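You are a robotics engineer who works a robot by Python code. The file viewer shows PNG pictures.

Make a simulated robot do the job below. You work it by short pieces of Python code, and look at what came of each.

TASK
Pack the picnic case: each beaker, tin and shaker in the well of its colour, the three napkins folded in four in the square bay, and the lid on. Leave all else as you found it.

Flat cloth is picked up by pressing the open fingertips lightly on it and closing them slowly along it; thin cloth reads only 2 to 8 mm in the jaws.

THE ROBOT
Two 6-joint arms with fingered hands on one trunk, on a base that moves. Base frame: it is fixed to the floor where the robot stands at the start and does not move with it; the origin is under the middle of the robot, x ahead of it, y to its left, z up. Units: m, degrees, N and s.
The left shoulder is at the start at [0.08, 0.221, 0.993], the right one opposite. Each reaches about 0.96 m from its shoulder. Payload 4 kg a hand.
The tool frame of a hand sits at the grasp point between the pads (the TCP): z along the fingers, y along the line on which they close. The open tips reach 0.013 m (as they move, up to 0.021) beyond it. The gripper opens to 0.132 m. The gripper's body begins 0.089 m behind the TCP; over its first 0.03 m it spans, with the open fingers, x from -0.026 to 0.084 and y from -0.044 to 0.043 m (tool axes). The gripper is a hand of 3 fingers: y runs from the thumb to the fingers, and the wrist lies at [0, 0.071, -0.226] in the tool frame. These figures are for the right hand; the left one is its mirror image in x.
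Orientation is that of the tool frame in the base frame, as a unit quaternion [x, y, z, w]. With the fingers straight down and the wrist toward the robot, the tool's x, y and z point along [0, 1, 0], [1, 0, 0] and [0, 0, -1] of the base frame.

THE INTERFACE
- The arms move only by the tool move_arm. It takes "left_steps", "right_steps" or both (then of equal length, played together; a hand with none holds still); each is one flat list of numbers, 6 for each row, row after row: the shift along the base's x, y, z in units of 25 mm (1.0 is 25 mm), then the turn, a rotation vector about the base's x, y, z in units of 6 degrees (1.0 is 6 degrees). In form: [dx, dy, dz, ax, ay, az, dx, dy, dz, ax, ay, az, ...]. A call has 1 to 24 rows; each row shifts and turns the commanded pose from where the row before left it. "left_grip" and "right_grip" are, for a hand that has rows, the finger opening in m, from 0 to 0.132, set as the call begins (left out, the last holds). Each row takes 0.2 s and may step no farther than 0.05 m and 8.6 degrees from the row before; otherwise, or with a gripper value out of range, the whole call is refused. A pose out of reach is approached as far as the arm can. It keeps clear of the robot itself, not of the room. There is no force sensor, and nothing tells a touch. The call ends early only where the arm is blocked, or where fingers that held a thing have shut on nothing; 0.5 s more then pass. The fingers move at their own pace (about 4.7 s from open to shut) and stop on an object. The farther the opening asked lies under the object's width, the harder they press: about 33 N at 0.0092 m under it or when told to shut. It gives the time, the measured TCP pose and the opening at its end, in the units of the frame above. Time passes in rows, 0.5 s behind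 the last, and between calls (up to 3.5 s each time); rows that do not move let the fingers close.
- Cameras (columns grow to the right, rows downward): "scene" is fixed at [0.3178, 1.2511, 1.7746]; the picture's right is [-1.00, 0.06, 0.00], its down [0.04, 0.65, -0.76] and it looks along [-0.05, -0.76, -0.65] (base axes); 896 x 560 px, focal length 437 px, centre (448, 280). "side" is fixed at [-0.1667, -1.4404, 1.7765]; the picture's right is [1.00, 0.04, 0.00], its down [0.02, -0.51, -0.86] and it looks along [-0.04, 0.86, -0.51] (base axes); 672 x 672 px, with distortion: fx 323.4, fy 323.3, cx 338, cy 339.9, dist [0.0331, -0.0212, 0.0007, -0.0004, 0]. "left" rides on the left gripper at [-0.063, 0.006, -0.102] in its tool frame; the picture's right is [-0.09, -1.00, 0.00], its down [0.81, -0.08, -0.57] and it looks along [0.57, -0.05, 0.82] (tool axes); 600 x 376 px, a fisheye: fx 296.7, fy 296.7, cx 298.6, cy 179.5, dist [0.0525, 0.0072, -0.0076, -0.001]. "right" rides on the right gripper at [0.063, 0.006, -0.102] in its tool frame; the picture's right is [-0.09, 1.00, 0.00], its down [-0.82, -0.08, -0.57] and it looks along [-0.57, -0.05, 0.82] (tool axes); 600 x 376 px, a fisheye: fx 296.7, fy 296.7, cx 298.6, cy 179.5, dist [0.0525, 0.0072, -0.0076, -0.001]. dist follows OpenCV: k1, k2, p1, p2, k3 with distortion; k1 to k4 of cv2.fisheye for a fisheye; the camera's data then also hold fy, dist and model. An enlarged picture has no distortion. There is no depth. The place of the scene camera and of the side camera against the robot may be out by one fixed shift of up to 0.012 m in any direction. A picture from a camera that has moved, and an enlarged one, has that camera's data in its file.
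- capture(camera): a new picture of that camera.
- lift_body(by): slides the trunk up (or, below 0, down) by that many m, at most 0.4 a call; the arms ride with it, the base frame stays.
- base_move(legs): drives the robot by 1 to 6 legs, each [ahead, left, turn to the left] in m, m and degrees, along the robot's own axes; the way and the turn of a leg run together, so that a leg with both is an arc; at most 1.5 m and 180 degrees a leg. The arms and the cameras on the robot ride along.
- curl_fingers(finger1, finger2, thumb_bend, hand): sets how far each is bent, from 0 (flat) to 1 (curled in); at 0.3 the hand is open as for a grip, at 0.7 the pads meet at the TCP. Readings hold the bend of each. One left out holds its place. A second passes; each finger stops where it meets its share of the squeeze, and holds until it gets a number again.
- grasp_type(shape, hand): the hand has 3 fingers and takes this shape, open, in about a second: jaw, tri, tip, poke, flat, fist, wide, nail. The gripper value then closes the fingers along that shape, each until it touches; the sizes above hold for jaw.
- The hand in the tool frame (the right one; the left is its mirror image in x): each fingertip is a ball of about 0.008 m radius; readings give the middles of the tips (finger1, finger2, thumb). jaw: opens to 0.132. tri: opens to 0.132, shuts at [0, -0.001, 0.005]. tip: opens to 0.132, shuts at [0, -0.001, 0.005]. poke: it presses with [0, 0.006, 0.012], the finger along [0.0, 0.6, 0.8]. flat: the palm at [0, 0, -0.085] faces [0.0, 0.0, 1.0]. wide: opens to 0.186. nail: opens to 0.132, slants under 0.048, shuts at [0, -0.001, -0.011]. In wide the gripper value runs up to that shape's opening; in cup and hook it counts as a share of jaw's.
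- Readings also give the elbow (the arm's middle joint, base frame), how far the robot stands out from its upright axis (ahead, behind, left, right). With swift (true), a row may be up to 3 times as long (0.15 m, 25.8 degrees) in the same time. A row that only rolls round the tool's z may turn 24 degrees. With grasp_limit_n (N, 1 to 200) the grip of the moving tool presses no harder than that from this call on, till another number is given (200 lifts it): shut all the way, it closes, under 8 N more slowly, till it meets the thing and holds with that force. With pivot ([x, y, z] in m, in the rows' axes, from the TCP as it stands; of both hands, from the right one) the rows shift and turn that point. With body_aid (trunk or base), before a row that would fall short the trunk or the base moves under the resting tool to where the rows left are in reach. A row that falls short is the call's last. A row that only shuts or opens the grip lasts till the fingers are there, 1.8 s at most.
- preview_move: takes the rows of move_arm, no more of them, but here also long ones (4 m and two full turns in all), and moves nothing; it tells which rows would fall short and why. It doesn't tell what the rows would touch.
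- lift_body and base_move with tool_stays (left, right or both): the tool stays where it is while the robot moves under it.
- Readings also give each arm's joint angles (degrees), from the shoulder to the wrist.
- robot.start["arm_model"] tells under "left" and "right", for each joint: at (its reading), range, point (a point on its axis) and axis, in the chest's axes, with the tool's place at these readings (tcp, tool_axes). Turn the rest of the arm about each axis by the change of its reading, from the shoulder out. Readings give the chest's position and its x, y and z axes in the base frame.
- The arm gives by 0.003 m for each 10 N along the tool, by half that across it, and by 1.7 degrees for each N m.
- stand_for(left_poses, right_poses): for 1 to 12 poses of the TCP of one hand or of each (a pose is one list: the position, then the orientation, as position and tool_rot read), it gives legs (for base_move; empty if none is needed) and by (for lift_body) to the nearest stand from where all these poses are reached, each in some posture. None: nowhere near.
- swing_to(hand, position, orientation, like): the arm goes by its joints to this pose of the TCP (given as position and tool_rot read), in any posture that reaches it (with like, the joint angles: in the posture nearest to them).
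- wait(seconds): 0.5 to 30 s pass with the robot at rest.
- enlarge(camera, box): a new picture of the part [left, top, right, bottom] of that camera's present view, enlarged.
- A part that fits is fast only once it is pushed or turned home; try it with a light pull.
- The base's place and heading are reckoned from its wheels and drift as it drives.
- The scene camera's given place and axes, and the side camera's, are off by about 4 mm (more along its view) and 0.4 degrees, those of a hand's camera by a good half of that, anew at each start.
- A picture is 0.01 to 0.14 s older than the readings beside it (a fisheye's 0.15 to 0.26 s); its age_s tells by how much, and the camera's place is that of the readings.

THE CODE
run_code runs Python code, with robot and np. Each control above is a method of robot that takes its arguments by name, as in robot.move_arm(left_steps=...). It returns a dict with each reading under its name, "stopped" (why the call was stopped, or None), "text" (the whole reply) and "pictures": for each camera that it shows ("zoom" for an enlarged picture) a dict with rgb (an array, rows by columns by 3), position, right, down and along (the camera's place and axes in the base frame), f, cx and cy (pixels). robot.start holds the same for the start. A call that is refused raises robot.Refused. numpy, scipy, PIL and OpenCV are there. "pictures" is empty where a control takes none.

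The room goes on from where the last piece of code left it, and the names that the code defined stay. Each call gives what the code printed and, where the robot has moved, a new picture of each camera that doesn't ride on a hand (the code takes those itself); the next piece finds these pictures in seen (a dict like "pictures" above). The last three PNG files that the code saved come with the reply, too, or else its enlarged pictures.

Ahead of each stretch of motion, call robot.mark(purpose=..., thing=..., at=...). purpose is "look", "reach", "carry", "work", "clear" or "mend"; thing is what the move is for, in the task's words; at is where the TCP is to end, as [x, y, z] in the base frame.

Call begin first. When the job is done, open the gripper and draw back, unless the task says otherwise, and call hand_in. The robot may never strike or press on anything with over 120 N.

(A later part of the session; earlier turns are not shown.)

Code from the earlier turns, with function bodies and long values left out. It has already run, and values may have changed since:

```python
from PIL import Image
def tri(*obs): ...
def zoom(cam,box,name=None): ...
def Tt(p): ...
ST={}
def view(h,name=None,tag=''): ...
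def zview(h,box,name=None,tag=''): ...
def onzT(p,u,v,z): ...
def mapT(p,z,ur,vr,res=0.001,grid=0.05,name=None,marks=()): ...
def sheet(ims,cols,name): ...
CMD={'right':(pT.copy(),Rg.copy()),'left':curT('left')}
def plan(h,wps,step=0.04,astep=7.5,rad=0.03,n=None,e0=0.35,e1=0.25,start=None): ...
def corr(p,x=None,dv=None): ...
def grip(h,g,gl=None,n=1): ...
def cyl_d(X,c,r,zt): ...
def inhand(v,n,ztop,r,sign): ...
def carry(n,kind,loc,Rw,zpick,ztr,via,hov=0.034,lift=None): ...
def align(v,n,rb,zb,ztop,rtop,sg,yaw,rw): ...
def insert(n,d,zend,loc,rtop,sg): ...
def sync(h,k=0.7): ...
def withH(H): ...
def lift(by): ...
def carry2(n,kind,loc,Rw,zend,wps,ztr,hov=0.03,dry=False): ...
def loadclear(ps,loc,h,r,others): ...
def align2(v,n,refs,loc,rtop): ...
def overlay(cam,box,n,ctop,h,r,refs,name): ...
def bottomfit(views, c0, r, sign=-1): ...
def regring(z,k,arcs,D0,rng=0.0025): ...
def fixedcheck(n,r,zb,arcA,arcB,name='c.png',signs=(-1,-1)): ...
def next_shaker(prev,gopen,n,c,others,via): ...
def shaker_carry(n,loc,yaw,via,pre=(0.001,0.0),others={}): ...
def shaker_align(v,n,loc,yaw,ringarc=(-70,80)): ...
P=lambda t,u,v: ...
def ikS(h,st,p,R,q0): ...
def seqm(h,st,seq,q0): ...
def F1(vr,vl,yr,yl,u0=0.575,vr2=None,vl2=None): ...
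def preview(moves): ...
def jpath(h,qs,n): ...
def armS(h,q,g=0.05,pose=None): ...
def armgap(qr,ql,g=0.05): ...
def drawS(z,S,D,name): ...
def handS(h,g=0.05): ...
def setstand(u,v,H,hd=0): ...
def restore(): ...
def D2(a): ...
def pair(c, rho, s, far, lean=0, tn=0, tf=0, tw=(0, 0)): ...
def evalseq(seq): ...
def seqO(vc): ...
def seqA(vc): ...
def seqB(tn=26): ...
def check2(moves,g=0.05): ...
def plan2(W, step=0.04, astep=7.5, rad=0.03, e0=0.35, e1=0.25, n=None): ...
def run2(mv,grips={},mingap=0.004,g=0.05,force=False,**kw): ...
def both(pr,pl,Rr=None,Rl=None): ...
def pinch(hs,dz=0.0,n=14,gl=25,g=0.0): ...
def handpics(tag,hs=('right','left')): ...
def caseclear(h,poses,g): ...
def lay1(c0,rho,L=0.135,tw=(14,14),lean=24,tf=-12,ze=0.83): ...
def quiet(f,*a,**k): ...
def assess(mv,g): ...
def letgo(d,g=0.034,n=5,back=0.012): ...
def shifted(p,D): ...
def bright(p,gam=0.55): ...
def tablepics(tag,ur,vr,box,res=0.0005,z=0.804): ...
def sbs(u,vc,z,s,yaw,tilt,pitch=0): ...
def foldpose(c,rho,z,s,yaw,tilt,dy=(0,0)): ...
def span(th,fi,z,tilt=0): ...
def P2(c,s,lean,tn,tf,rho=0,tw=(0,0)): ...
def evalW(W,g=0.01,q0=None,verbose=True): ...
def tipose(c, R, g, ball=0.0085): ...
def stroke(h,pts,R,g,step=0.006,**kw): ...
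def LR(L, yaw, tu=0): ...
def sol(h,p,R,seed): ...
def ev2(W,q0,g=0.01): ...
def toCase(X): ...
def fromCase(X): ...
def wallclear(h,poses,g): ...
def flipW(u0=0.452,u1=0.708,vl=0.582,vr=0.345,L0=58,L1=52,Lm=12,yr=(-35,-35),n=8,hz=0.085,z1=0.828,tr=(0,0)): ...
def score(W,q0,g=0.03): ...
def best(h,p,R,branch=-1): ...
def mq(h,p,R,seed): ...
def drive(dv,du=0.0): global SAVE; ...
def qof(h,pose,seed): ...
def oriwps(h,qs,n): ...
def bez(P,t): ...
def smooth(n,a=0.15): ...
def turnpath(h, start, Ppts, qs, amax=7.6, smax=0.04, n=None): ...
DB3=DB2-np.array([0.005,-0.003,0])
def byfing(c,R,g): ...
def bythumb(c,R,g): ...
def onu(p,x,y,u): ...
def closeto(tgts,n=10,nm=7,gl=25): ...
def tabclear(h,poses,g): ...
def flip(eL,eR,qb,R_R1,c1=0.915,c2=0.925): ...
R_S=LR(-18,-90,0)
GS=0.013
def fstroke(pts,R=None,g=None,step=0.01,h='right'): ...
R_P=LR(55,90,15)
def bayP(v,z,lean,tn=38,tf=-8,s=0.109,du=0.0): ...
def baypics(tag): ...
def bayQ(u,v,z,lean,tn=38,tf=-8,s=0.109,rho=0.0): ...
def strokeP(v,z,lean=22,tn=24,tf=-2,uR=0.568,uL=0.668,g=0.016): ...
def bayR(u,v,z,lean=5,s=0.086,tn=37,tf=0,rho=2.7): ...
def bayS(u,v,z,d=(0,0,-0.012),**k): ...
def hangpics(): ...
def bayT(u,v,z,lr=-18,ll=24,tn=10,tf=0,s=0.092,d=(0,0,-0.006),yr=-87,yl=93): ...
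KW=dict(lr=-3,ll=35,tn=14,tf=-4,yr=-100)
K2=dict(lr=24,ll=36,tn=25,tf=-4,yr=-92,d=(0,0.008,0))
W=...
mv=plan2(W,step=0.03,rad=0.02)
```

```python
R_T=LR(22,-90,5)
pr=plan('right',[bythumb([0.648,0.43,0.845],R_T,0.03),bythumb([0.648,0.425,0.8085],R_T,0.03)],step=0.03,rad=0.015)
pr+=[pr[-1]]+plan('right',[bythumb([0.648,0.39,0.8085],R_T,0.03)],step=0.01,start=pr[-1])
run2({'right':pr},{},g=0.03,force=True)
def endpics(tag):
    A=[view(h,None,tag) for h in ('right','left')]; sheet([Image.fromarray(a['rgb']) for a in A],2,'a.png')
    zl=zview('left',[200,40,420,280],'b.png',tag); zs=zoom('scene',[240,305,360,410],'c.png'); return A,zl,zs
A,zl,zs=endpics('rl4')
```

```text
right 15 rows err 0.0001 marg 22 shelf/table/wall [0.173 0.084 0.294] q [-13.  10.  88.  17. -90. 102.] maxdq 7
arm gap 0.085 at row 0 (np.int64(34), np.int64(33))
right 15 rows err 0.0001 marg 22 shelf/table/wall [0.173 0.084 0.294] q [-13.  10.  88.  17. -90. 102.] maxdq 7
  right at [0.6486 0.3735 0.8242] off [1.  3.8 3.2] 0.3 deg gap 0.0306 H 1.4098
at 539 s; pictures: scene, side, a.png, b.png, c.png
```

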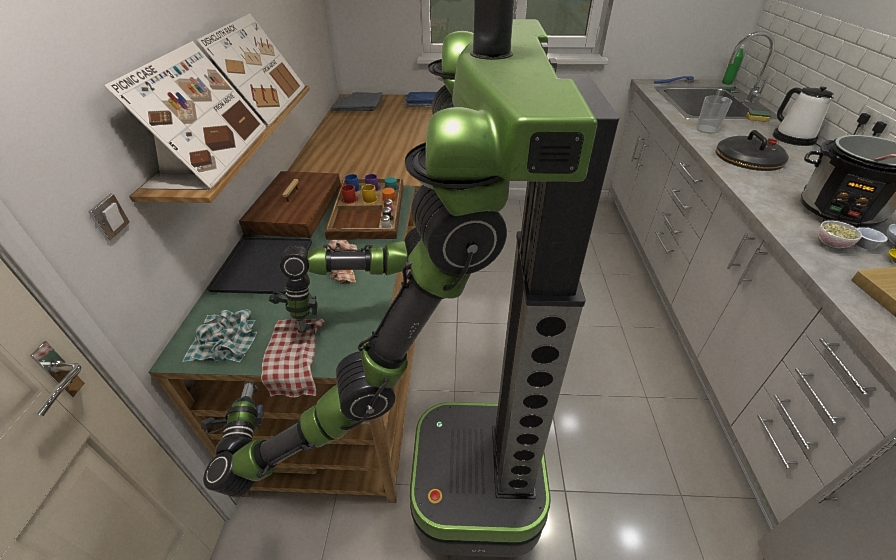

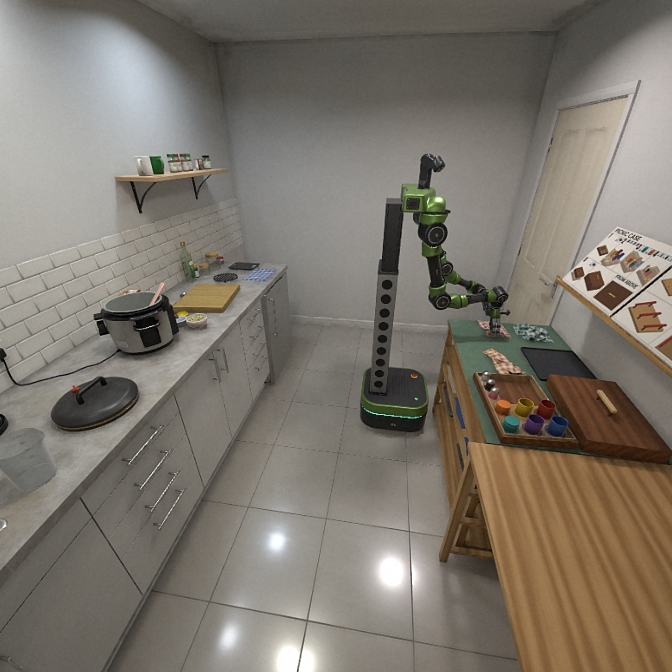

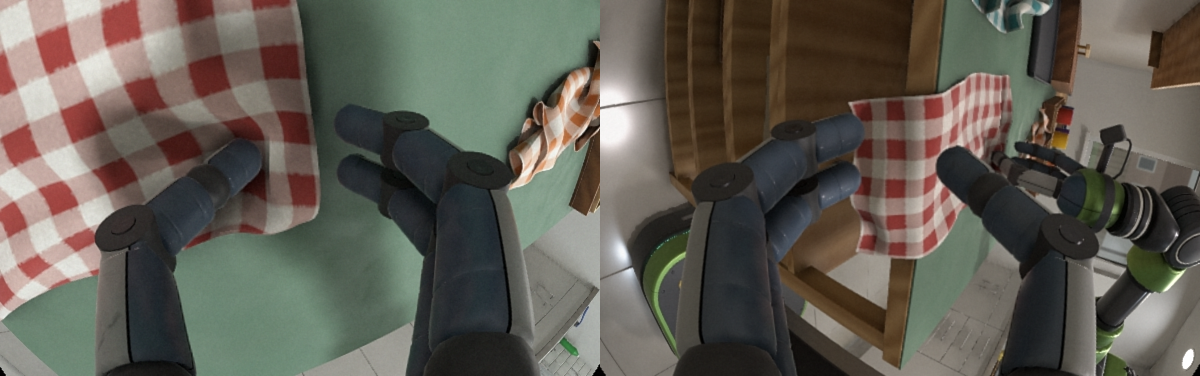

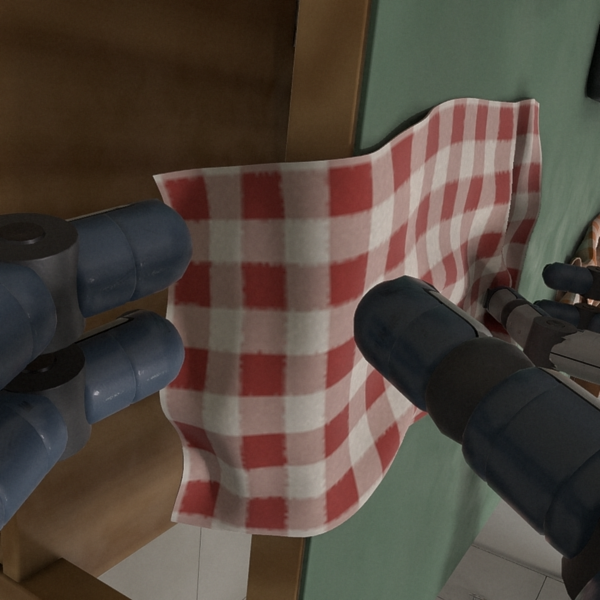

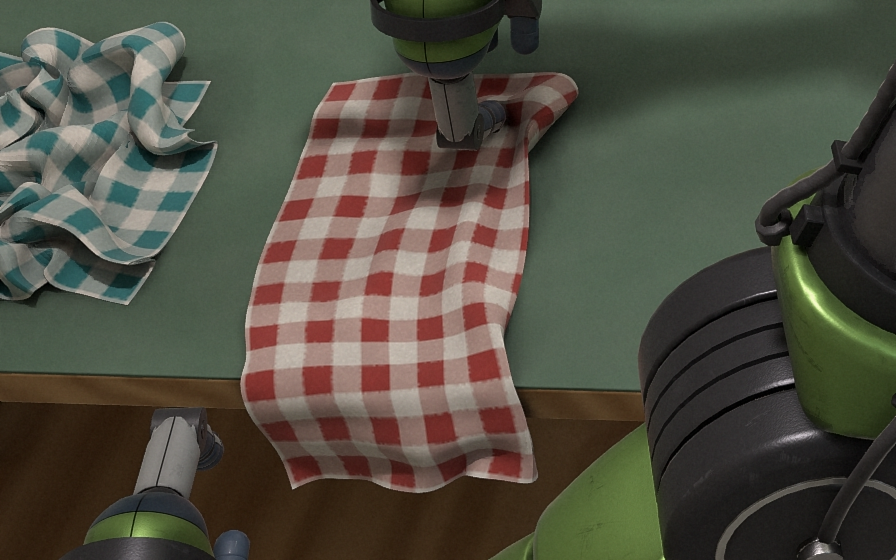

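```python
pr=plan('right',[bythumb([0.646,0.36,0.8085],R_T,0.03)],step=0.01)
run2({'right':pr},{},g=0.03,force=True)
A,zl,zs=endpics('rl5')
```

```text
right 6 rows err 0.0001 marg 24 shelf/table/wall [0.184 0.084 0.305] q [ -9.   8.  90.  17. -91.  99.] maxdq 1
arm gap 0.202 at row 0 (np.int64(46), np.int64(34))
right 6 rows err 0.0001 marg 24 shelf/table/wall [0.184 0.084 0.305] q [ -9.   8.  90.  17. -91.  99.] maxdq 1
  right at [0.6468 0.3436 0.8243] off [1.2 3.9 3.3] 0.3 deg gap 0.0312 H 1.4098
at 541 s; pictures: scene, side, a.png, b.png, c.png
```

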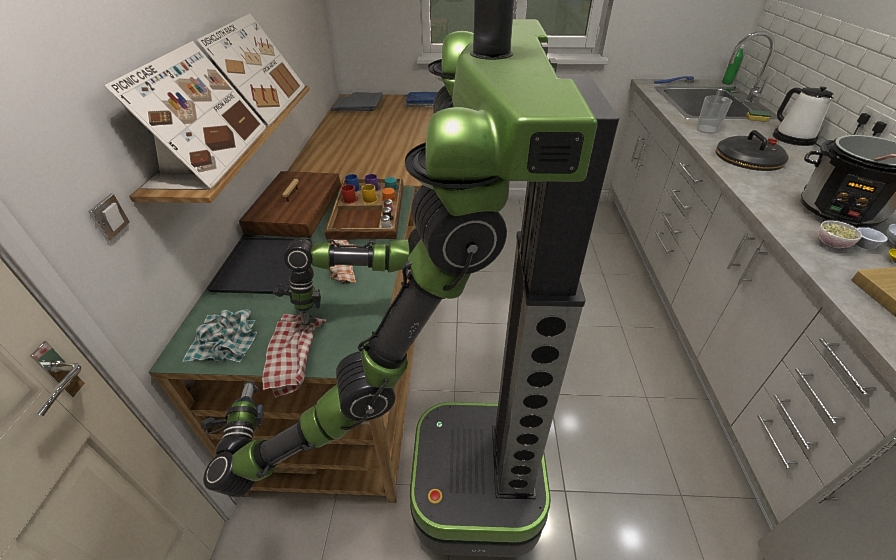

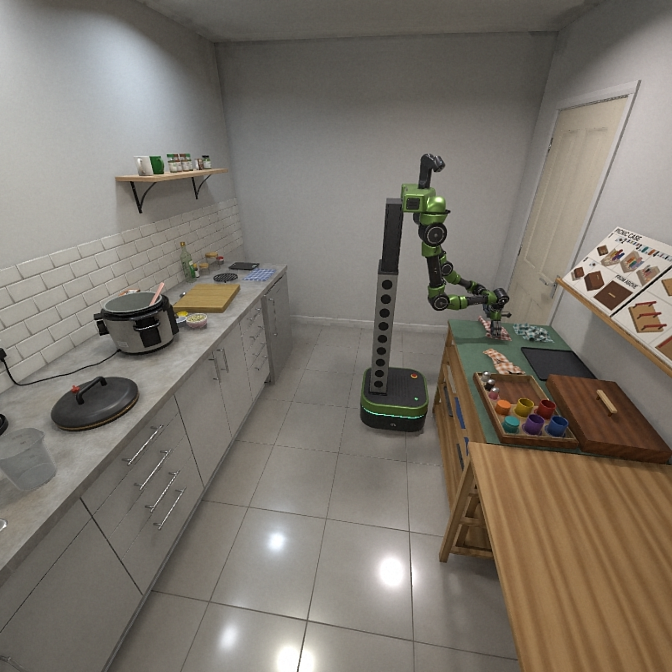

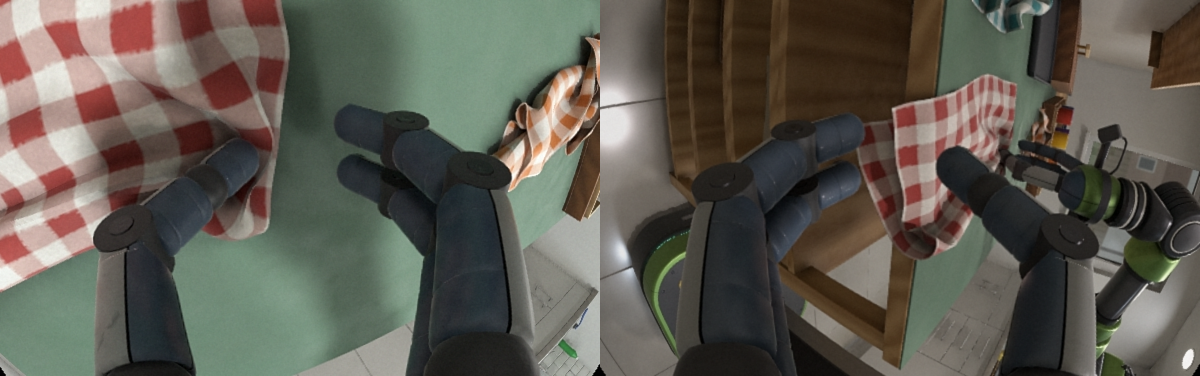

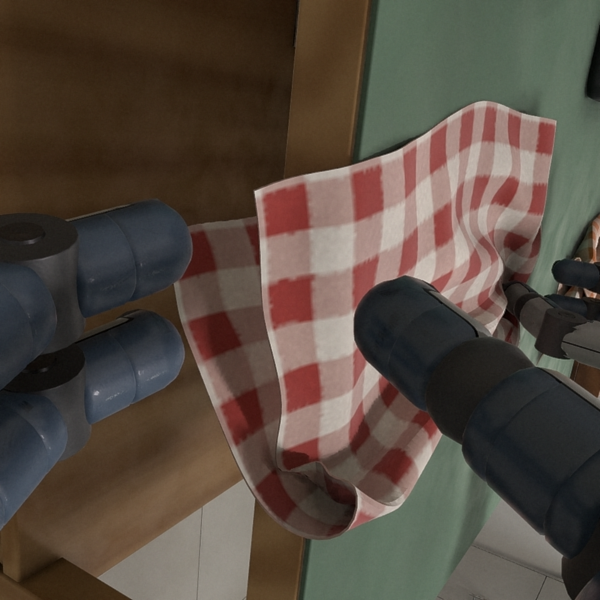

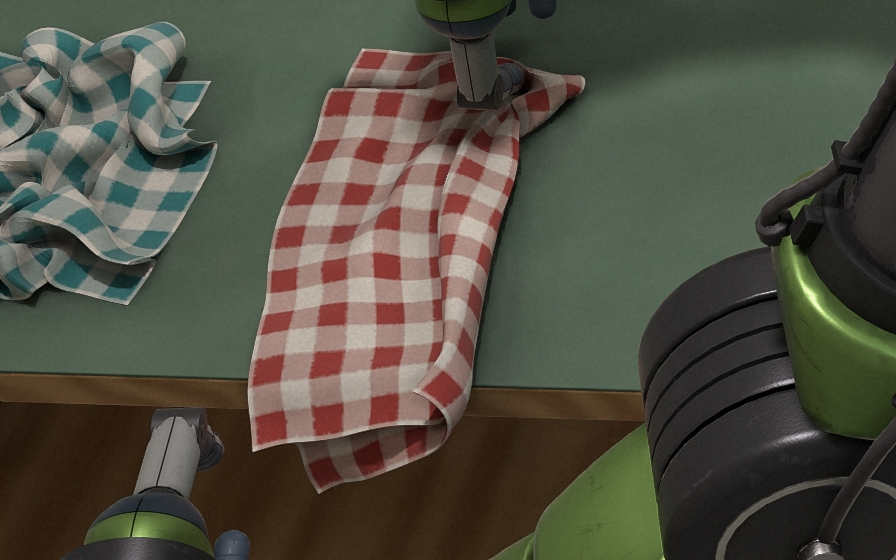

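```python
a=A[1]
print([onzT(corr(zl),*p,0.80).round(4).tolist() for p in [(375,5),(357,150),(303,590)]])
zs_=shifted(zs,DB3)
for nm,p,q in (('outer',(255,190),(254,450)),('inner',(170,232),(318,492)),('outer mid',(280,425),(400,424)),('fold',(355,505),(420,392))):
    X,e=tri((corr(zl),*p),(zs_,*q)); print(nm,Tt(X).round(4),e)
print([onzT(zs_,*p,0.80).round(4).tolist() for p in [(100,374),(600,389)]])
print(Tt(corr(zl)['position']),CMD['left'][0])
```

```text
[[0.7661, 0.5709, 0.8], [0.7262, 0.5706, 0.8], [0.5594, 0.5686, 0.8]]
outer [0.7148 0.5997 0.7859] [0.0025, 0.0025]
inner [0.6947 0.5957 0.7483] [0.0002, 0.0002]
outer mid [0.6405 0.5909 0.798 ] [0.0033, 0.0033]
fold [0.6232 0.5921 0.828 ] [0.0026, 0.0026]
[[0.8048, 0.5647, 0.8], [0.5472, 0.5636, 0.8]]
[0.7354 0.7646 0.8955] [0.7    0.665  0.8348]
at 541 s; pictures: none, as the robot has not moved
```

```python
VE=0.568
CO=np.array([0.699,0.594,0.804])
pl=plan('left',[byfing([0.699,0.635,0.768],R_P,0.04),byfing([0.699,0.590,0.768],R_P,0.04),byfing([0.699,0.589,0.79],R_P,0.04),byfing(CO,R_P,0.04)],step=0.02,rad=0.006)
pr=plan('right',[bythumb([0.646,0.362,0.85],R_T,0.03),bythumb([0.69,0.40,0.89],LR(10,-90,0),0.03)],step=0.03,n=len(pl))
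run2({'left':pl,'right':pr},{'left':0.04},g=0.04,force=True)
handpics('oc1',hs=('left',)); zs=zoom('scene',[240,345,320,405],'c.png')
```

```text
right 10 rows err 0.0001 marg 14 shelf/table/wall [0.103 0.091 0.253] q [  -7.   19.   88.   30. -101.  105.] maxdq 4
left 10 rows err 0.0001 marg 16 shelf/table/wall [0.447 0.076 0.273] q [  9.  18.  49.  96. -90.  58.] maxdq 8
arm gap 0.123 at row 9 (np.int64(39), np.int64(34))
left 10 rows err 0.0001 marg 16 shelf/table/wall [0.447 0.076 0.273] q [  9.  18.  49.  96. -90.  58.] maxdq 8
right 10 rows err 0.0001 marg 14 shelf/table/wall [0.103 0.091 0.253] q [  -7.   19.   88.   30. -101.  105.] maxdq 4
  left at [0.6986 0.5837 0.8289] off [ 0.9  2.1 -1.2] 0.0 deg gap 0.0405 H 1.4098
  right at [0.6906 0.3784 0.898 ] off [ 0.6  0.8 -0. ] 0.1 deg gap 0.0299 H 1.4098
at 544 s; pictures: scene, side, a.png, b.png, c.png
```

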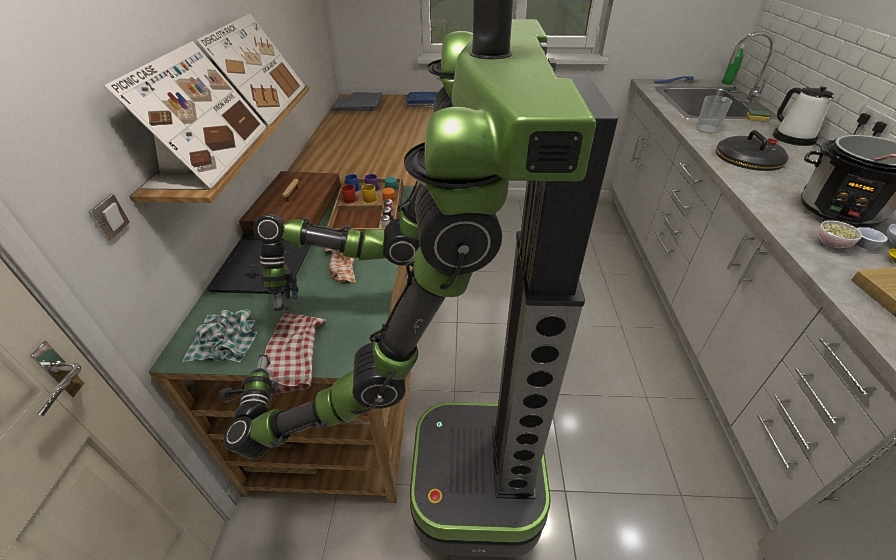

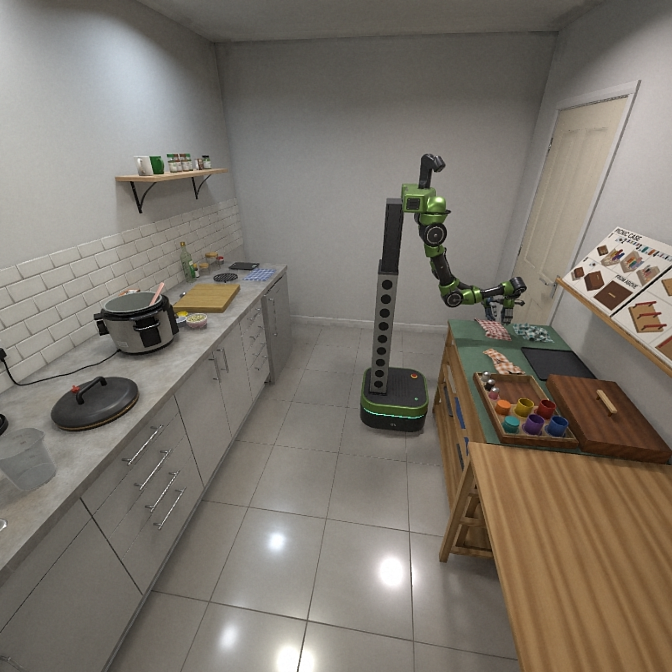

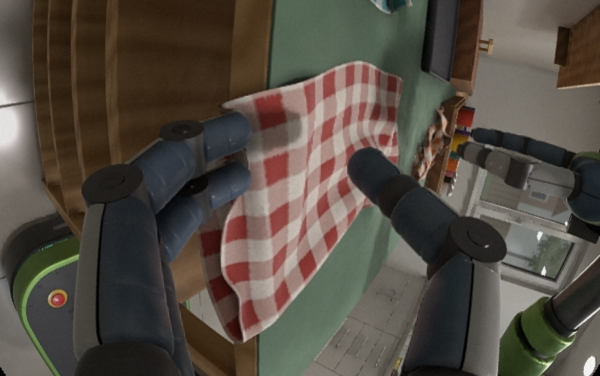

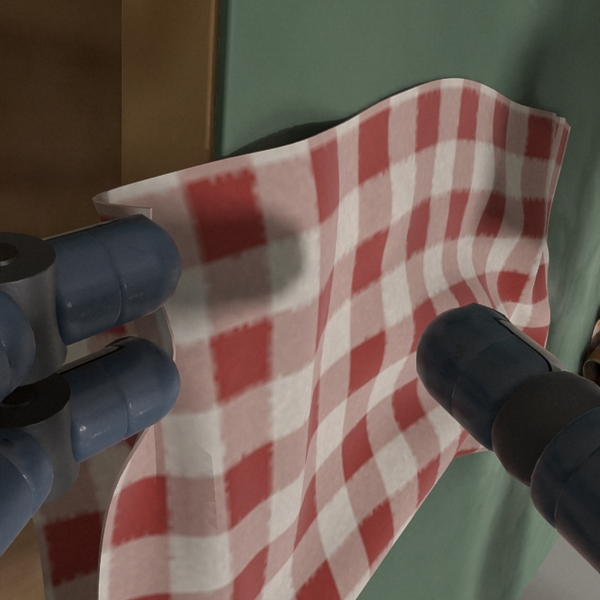

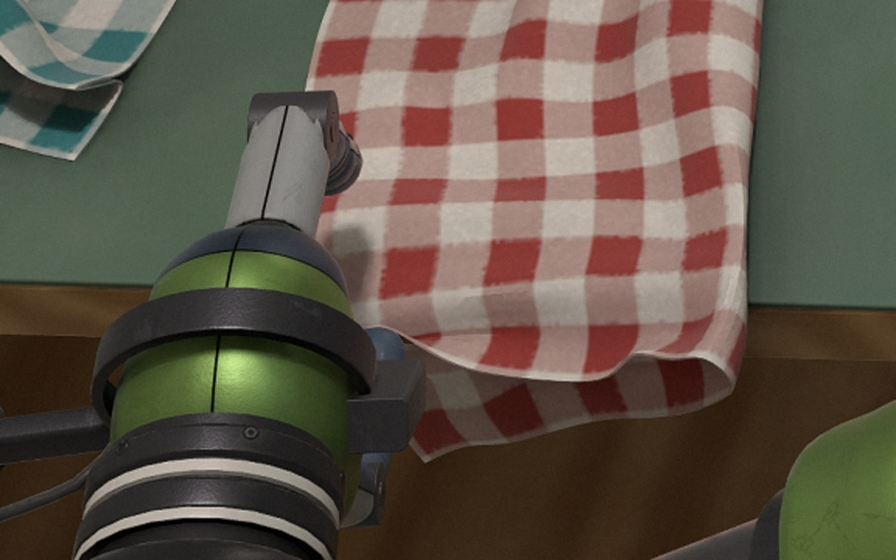

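```python
pl=plan('left',[byfing([0.699,0.625,0.795],R_P,0.04),byfing([0.699,0.655,0.775],R_P,0.04)],step=0.02,rad=0.01)
run2({'left':pl},{},g=0.04,force=True)
A,zl,zs=endpics('oc2')
```

```text
left 6 rows err 0.0000 marg 17 shelf/table/wall [0.454 0.101 0.275] q [ 16.  28.  26.  92. -98.  46.] maxdq 5
arm gap 0.131 at row 0 (np.int64(39), np.int64(34))
left 6 rows err 0.0000 marg 17 shelf/table/wall [0.454 0.101 0.275] q [ 16.  28.  26.  92. -98.  46.] maxdq 5
  left at [0.6971 0.6444 0.8002] off [-0.6  1.8 -0.9] 0.1 deg gap 0.0405 H 1.4098
at 547 s; pictures: scene, side, a.png, b.png, c.png
```

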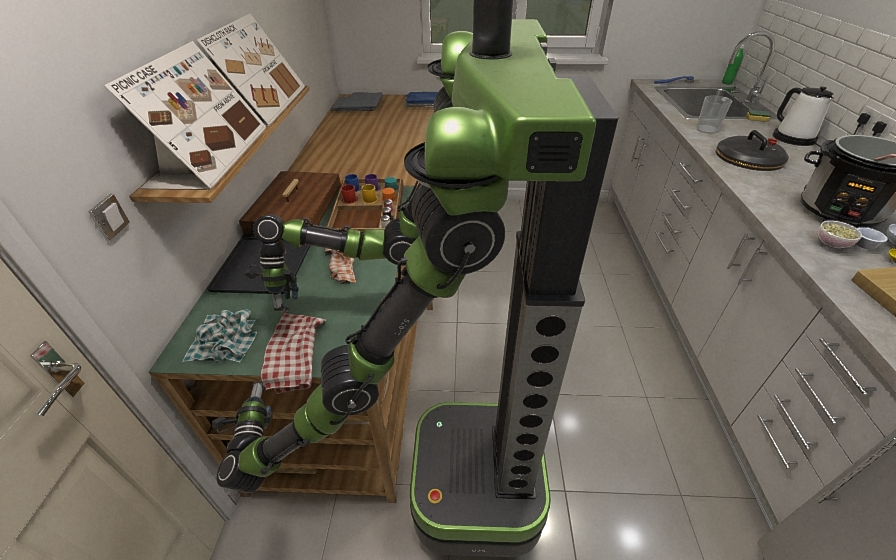

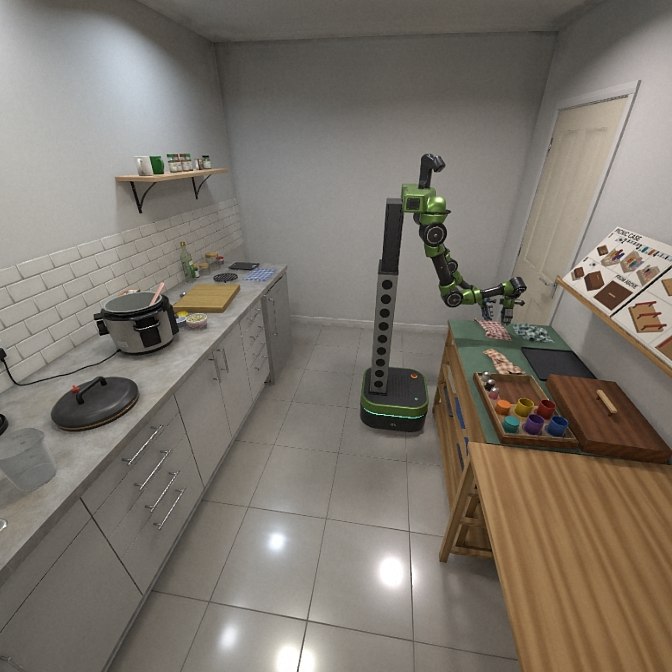

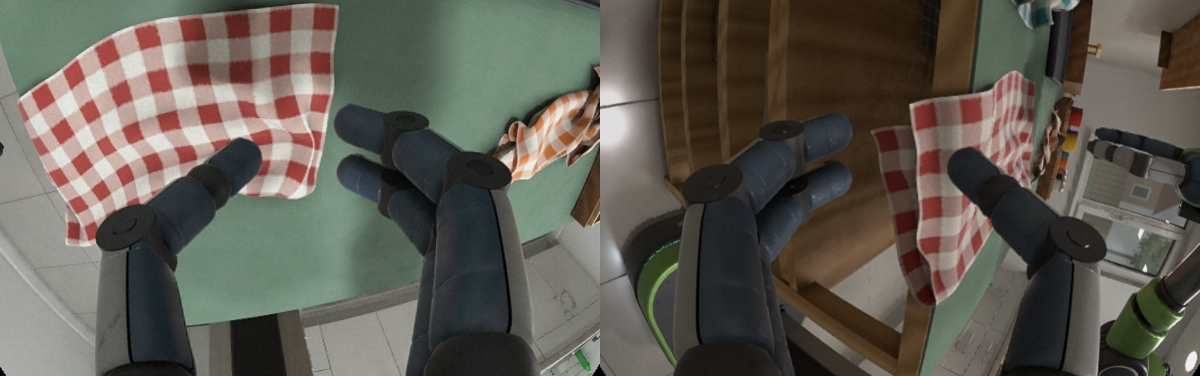

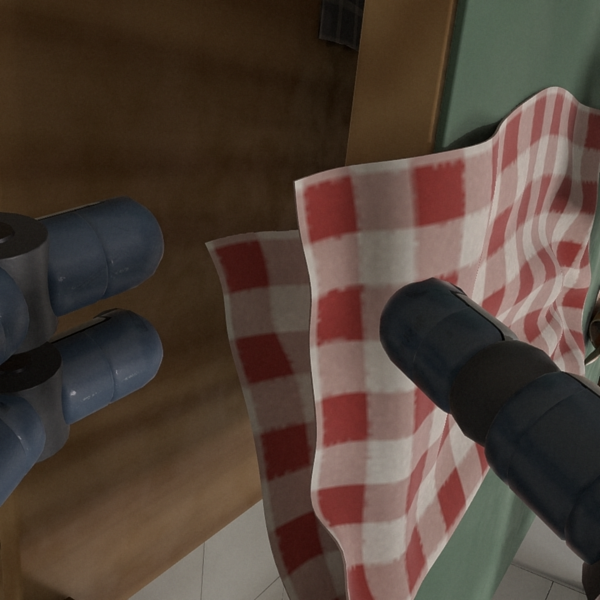

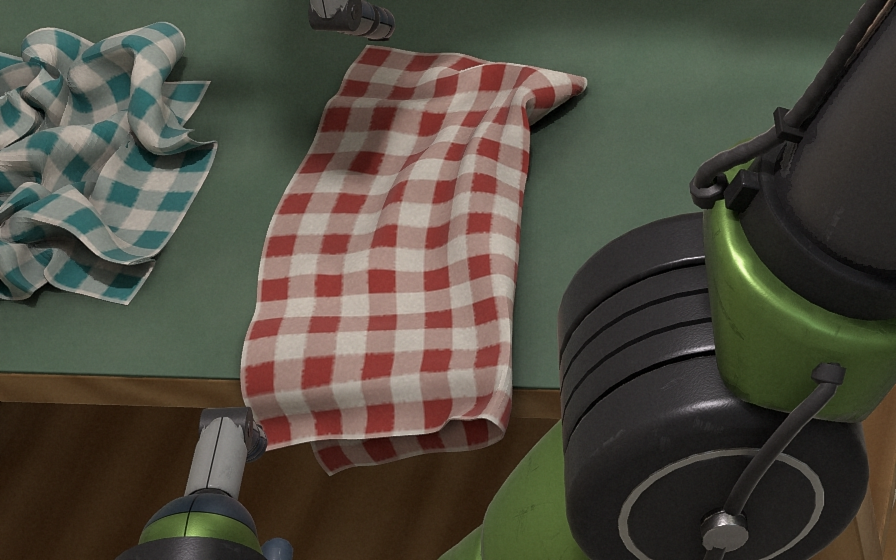

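```python
zs_=shifted(zs,DB3)
for nm,p,q in (('outer',(295,181),(268,449)),('inner',(205,243),(331,473)),('outer s3',(312,288),(312,440)),('inner s3',(236,338),(372,462))):
    X,e=tri((corr(zl),*p),(zs_,*q)); print(nm,Tt(X).round(4),e)
print([onzT(zs_,*p,0.805).round(4).tolist() for p in [(243,372),(512,390),(500,440)]])
q0={h:np.array(ST[h+'_joint angles']) for h in ('right','left')}
PIN=np.array([0.680,0.548,0.8088])
for c,g in (([0.682,0.584,0.738],0.085),([0.682,0.60,0.762],0.075),([0.682,0.615,0.79],0.05),([0.682,0.618,0.80],0.002)):
    w={'right':byfing(PIN+[0,-0.06,0],R_S,GS),'left':byfing(c,R_P,g)}
    ev2([w],q0,g); print(tabclear('left',[w['left']],g))
```

```text
outer [0.7165 0.5875 0.7706] [0.0017, 0.0017]
inner [0.6942 0.5808 0.7388] [0.0031, 0.0031]
outer s3 [0.6905 0.5887 0.7805] [0.0024, 0.0024]
inner s3 [0.6682 0.5832 0.7541] [0.0027, 0.0027]
[[0.7295, 0.5642, 0.805], [0.5897, 0.5697, 0.805], [0.5873, 0.5997, 0.805]]
r e0.000 m34 [-9, 18, 70, 58, -81, 93] c[0.15, 0.08, 0.26] l e0.000 m25 [6, 22, 34, 97, -90, 47] c[0.47, 0.05, 0.29] gap -0.016 33 36
[0.003]
r e0.000 m34 [-9, 18, 70, 58, -81, 93] c[0.15, 0.08, 0.26] l e0.000 m24 [9, 18, 43, 96, -91, 53] c[0.47, 0.08, 0.29] gap -0.018 32 30
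[0.019]
r e0.000 m34 [-9, 18, 70, 58, -81, 93] c[0.15, 0.08, 0.26] l e0.000 m21 [12, 17, 49, 95, -93, 58] c[0.47, 0.1, 0.29] gap 0.015 34 30
[0.034]
r e0.000 m34 [-9, 18, 70, 58, -81, 93] c[0.15, 0.08, 0.26] l e0.000 m19 [14, 19, 44, 94, -95, 55] c[0.49, 0.11, 0.29] gap 0.068 34 31
[0.032]
at 547 s; pictures: none, as the robot has not moved
```

```python
zr=zview('right',[180,0,400,220],'a.png'); mapT(corr(A[0]),0.803,(0.55,0.78),(0.28,0.60),res=0.0004,name='b.png')
print([onzT(corr(A[0]),*p,0.803).round(4).tolist() for p in [(337,5),(330,100),(312,192)]])
```

```text
[[0.7448, 0.3324, 0.803], [0.6797, 0.3407, 0.803], [0.6016, 0.3593, 0.803]]
at 547 s; pictures: a.png, b.png
```

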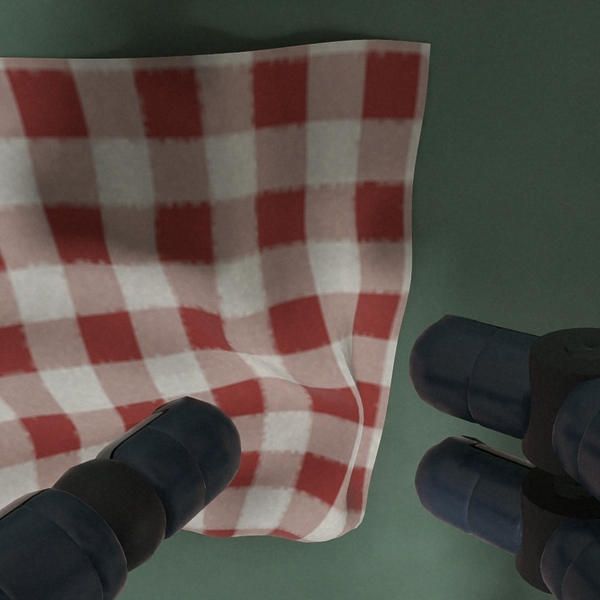

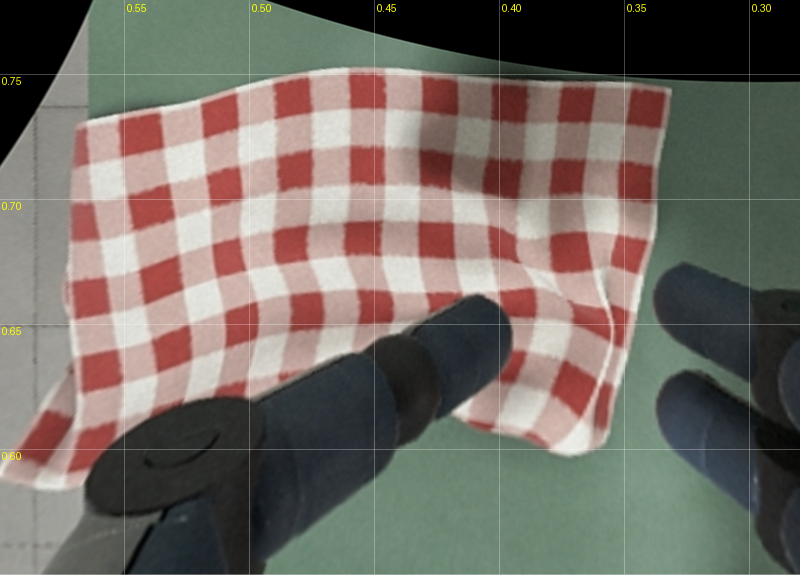

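```python
g=0.075; uc=0.703
pts=[[uc,0.625,0.748],[uc,0.577,0.750],[uc,0.578,0.761],[uc,0.592,0.771],[uc,0.603,0.785],[uc,0.606,0.800]]
pl=plan('left',[byfing(p,R_P,g) for p in pts[:2]],step=0.016,rad=0.01,n=9)
pl+=plan('left',[byfing(p,R_P,g) for p in pts[2:]],step=0.012,rad=0.005,start=pl[-1])
print(tabclear('left',pl,g))
run2({'left':pl},{'left':g},g=g,force=True)
handpics('oc3',hs=('left',)); zs=zoom('scene',[240,345,320,405],'c.png')
```

```text
[0.041, 0.032, 0.021, 0.013, 0.013, 0.014, 0.006, -0.0, -0.004, -0.004, -0.001, 0.007, 0.015, 0.021, 0.023, 0.024, 0.025]
left 17 rows err 0.0001 marg 15 shelf/table/wall [0.441 0.05  0.271] q [  9.  18.  51.  96. -90.  60.] maxdq 5
arm gap 0.094 at row 10 (np.int64(34), np.int64(33))
left 17 rows err 0.0001 marg 15 shelf/table/wall [0.441 0.05  0.271] q [  9.  18.  51.  96. -90.  60.] maxdq 5
  left at [0.7012 0.5858 0.8404] off [-0.5  2.2 -0.1] 0.0 deg gap 0.0737 H 1.4098
at 551 s; pictures: scene, side, a.png, b.png, c.png
```

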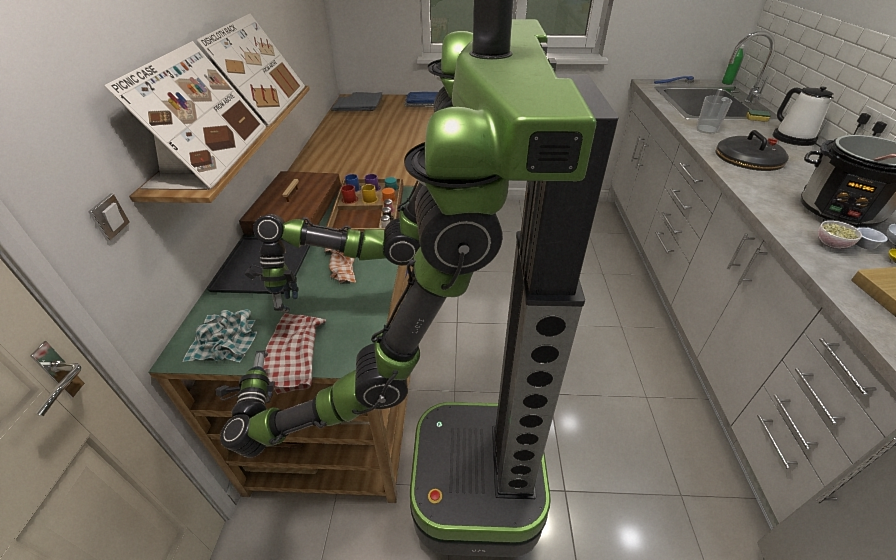

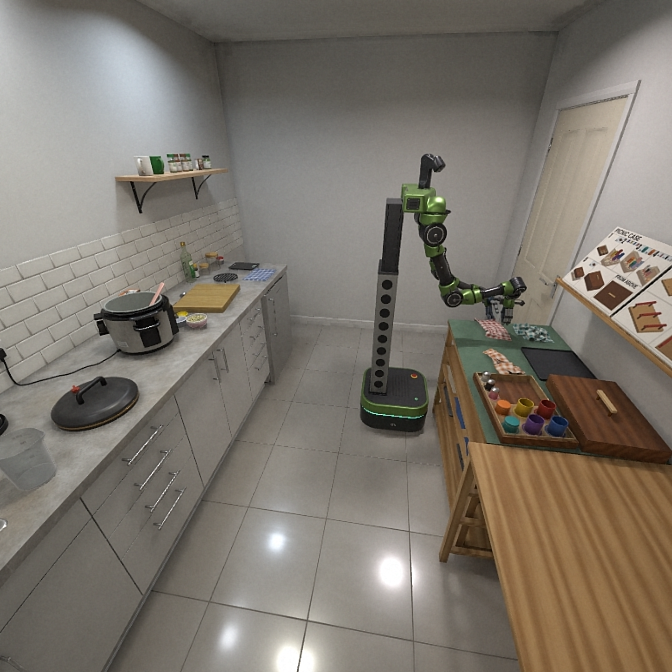

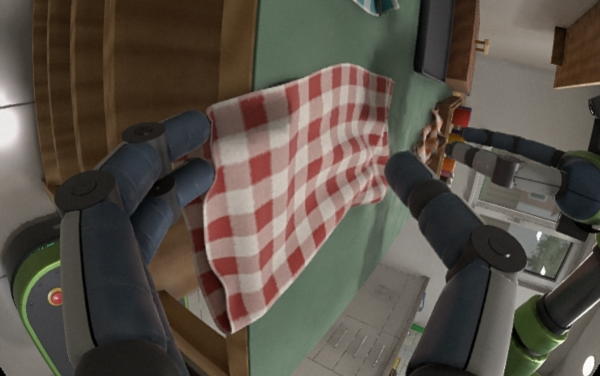

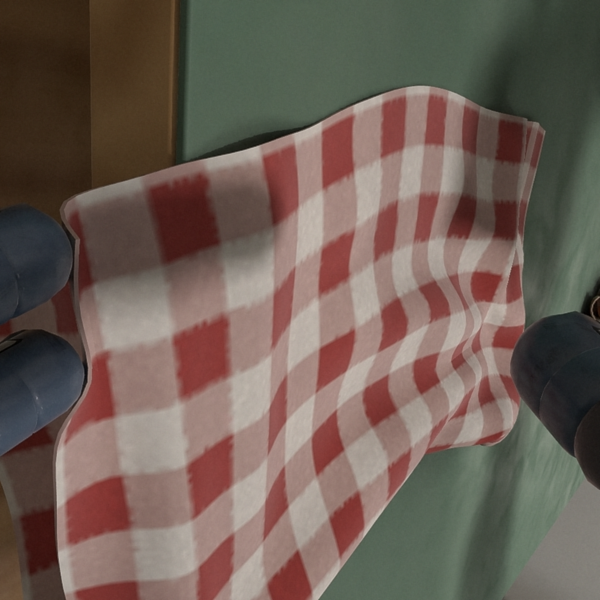

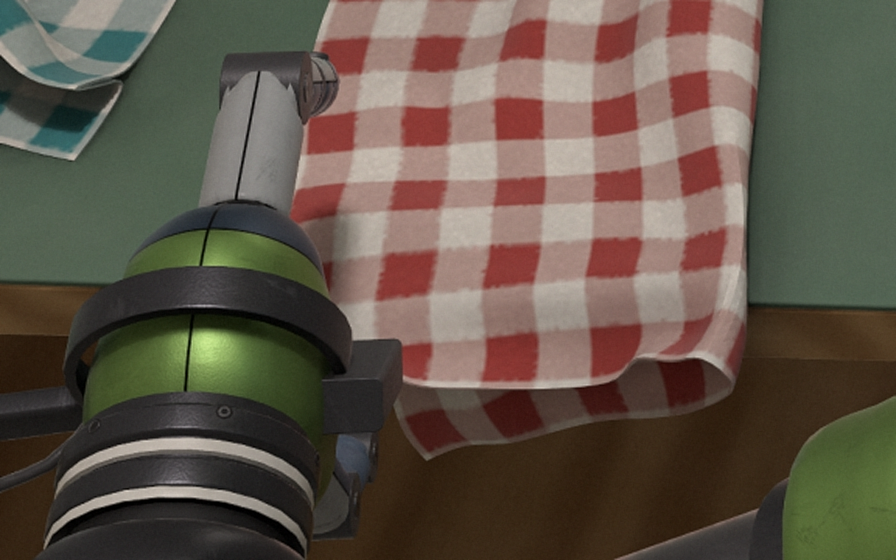

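```python
pr=plan('right',[bythumb([0.695,0.475,0.84],R_T,0.03),bythumb([0.695,0.478,0.8092],R_T,0.03)],step=0.03,rad=0.015)
pr+=[pr[-1]]+plan('right',[bythumb([0.695,0.449,0.8092],R_T,0.03)],step=0.01,start=pr[-1])
pl=plan('left',[byfing([0.703,0.635,0.785],R_P,0.06),byfing([0.703,0.640,0.778],R_P,0.04)],step=0.012)
run2({'right':pr,'left':pl},{'left':0.04},g=0.05,force=True)
A,zl,zs=endpics('oc4')
```

```text
right 14 rows err 0.0001 marg 16 shelf/table/wall [0.109 0.085 0.254] q [-18.  20.  74.  16. -85. 106.] maxdq 4
left 14 rows err 0.0000 marg 19 shelf/table/wall [0.447 0.106 0.271] q [ 14.  27.  29.  93. -96.  48.] maxdq 4
arm gap 0.058 at row 5 (np.int64(39), np.int64(30))
right 14 rows err 0.0001 marg 16 shelf/table/wall [0.109 0.085 0.254] q [-18.  20.  74.  16. -85. 106.] maxdq 4
left 14 rows err 0.0000 marg 19 shelf/table/wall [0.447 0.106 0.271] q [ 14.  27.  29.  93. -96.  48.] maxdq 4
  right at [0.6961 0.4329 0.824 ] off [1.4 4.2 2.3] 0.4 deg gap 0.0297 H 1.4098
  left at [0.7013 0.6301 0.8044] off [-0.4  2.4  0.3] 0.1 deg gap 0.0392 H 1.4098
at 554 s; pictures: scene, side, a.png, b.png, c.png
```

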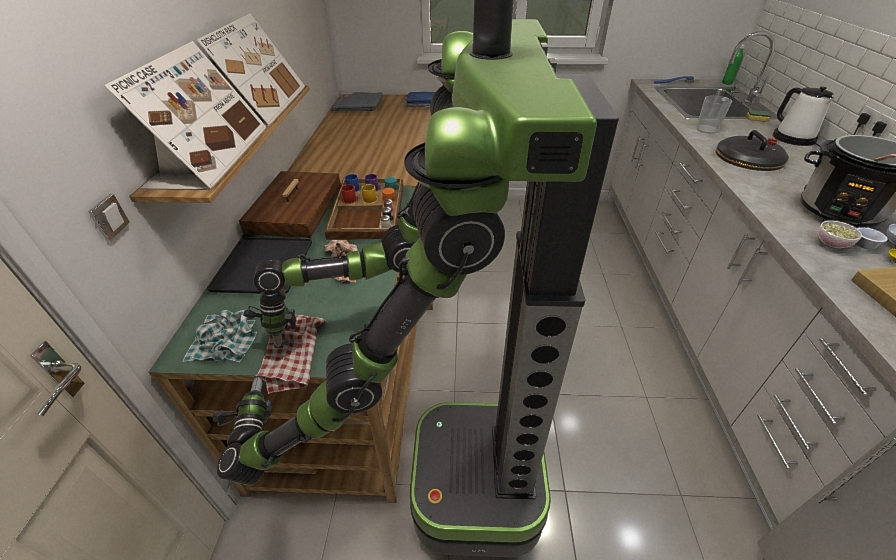

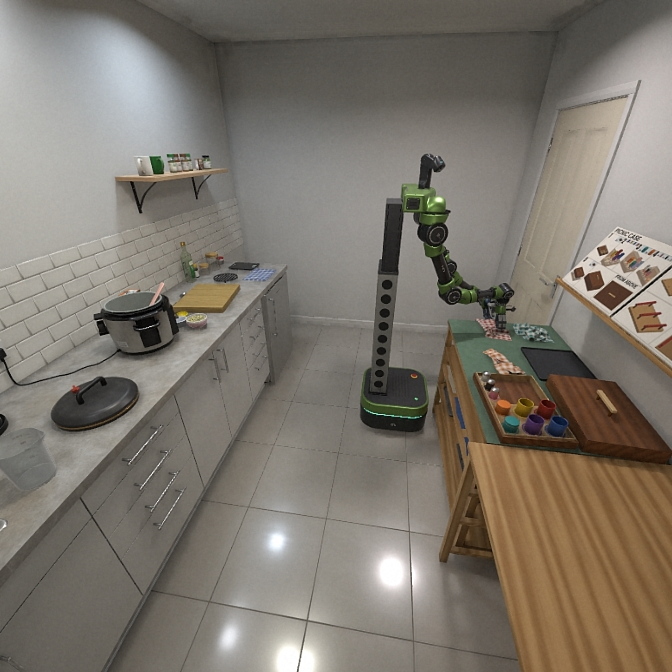

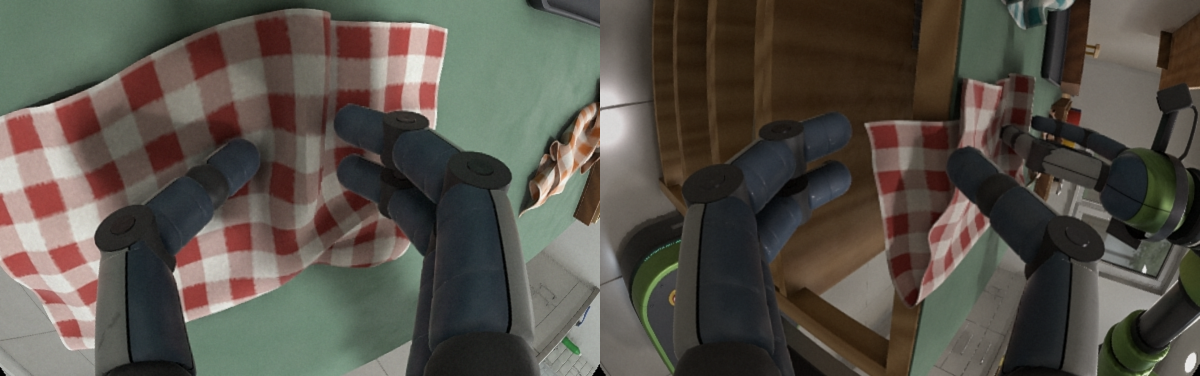

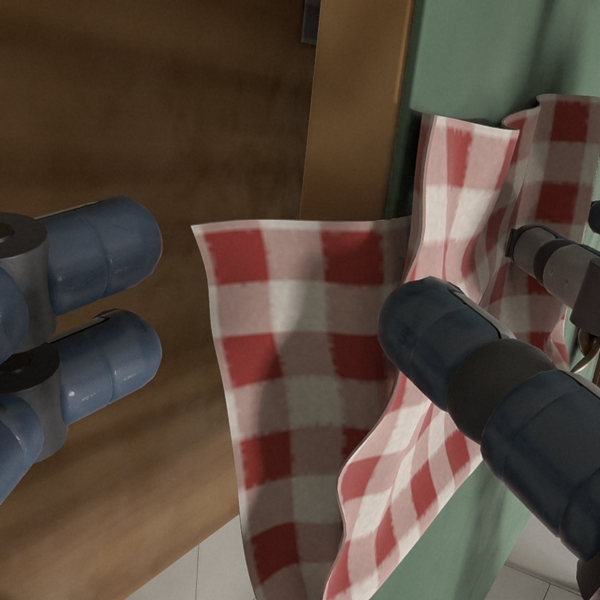

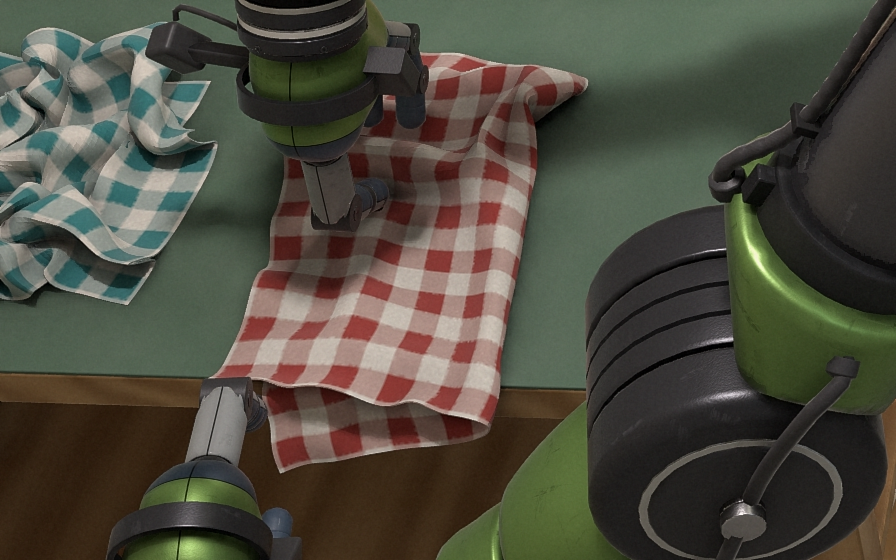

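```python
zs_=shifted(zs,DB3)
for nm,p,q in (('outer',(422,113),(215,378)),('inner',(192,226),(281,472))):
    X,e=tri((corr(zl),*p),(zs_,*q)); print(nm,Tt(X).round(4),e)
print([onzT(corr(zl),*p,0.80).round(4).tolist() for p in [(415,5),(386,218)]])
zr=zview('right',[0,40,220,260],'a.png'); zs2=zoom('scene',[250,360,310,400],'b.png')
```

```text
outer [0.7404 0.5696 0.805 ] [0.0018, 0.0018]
inner [0.7092 0.5962 0.7618] [0.0026, 0.0026]
[[0.7609, 0.574, 0.8], [0.7143, 0.5726, 0.8]]
at 554 s; pictures: a.png, b.png
```

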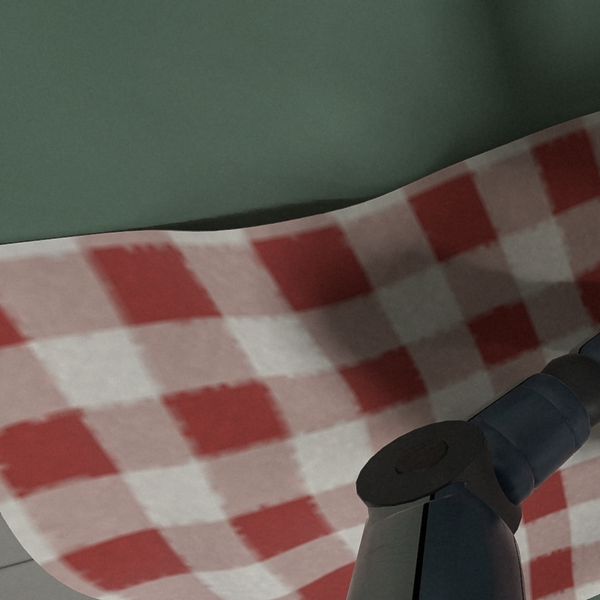

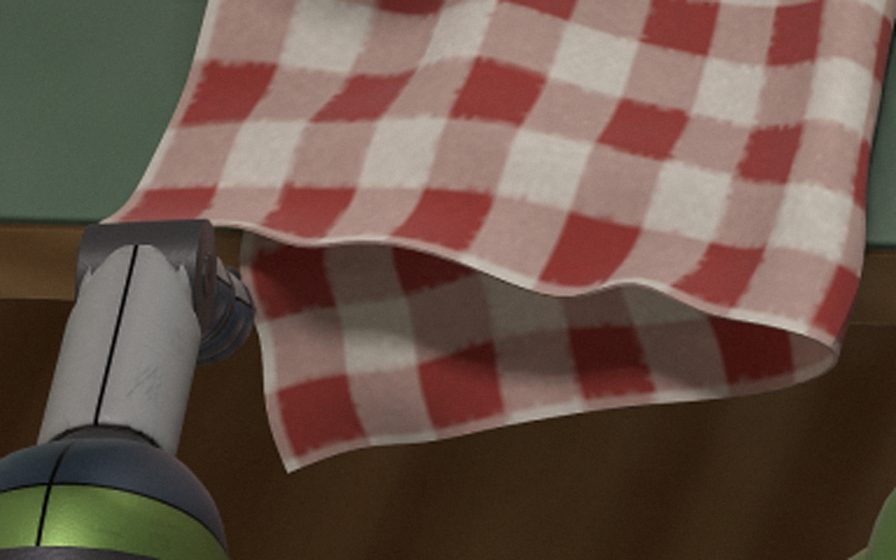

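```python
pr=plan('right',[bythumb([0.693,0.447,0.8082],R_T,0.03),bythumb([0.690,0.419,0.8082],R_T,0.03)],step=0.01,rad=0.001)
run2({'right':pr},{},g=0.05,force=True)
A,zl,zs=endpics('oc5')
```

```text
right 6 rows err 0.0001 marg 29 shelf/table/wall [0.154 0.084 0.26 ] q [-15.  17.  78.  16. -86. 103.] maxdq 1
arm gap 0.091 at row 0 (np.int64(39), np.int64(30))
right 6 rows err 0.0001 marg 29 shelf/table/wall [0.154 0.084 0.26 ] q [-15.  17.  78.  16. -86. 103.] maxdq 1
  right at [0.6913 0.4028 0.8236] off [1.6 4.1 2.9] 0.5 deg gap 0.0308 H 1.4098
at 556 s; pictures: scene, side, a.png, b.png, c.png
```

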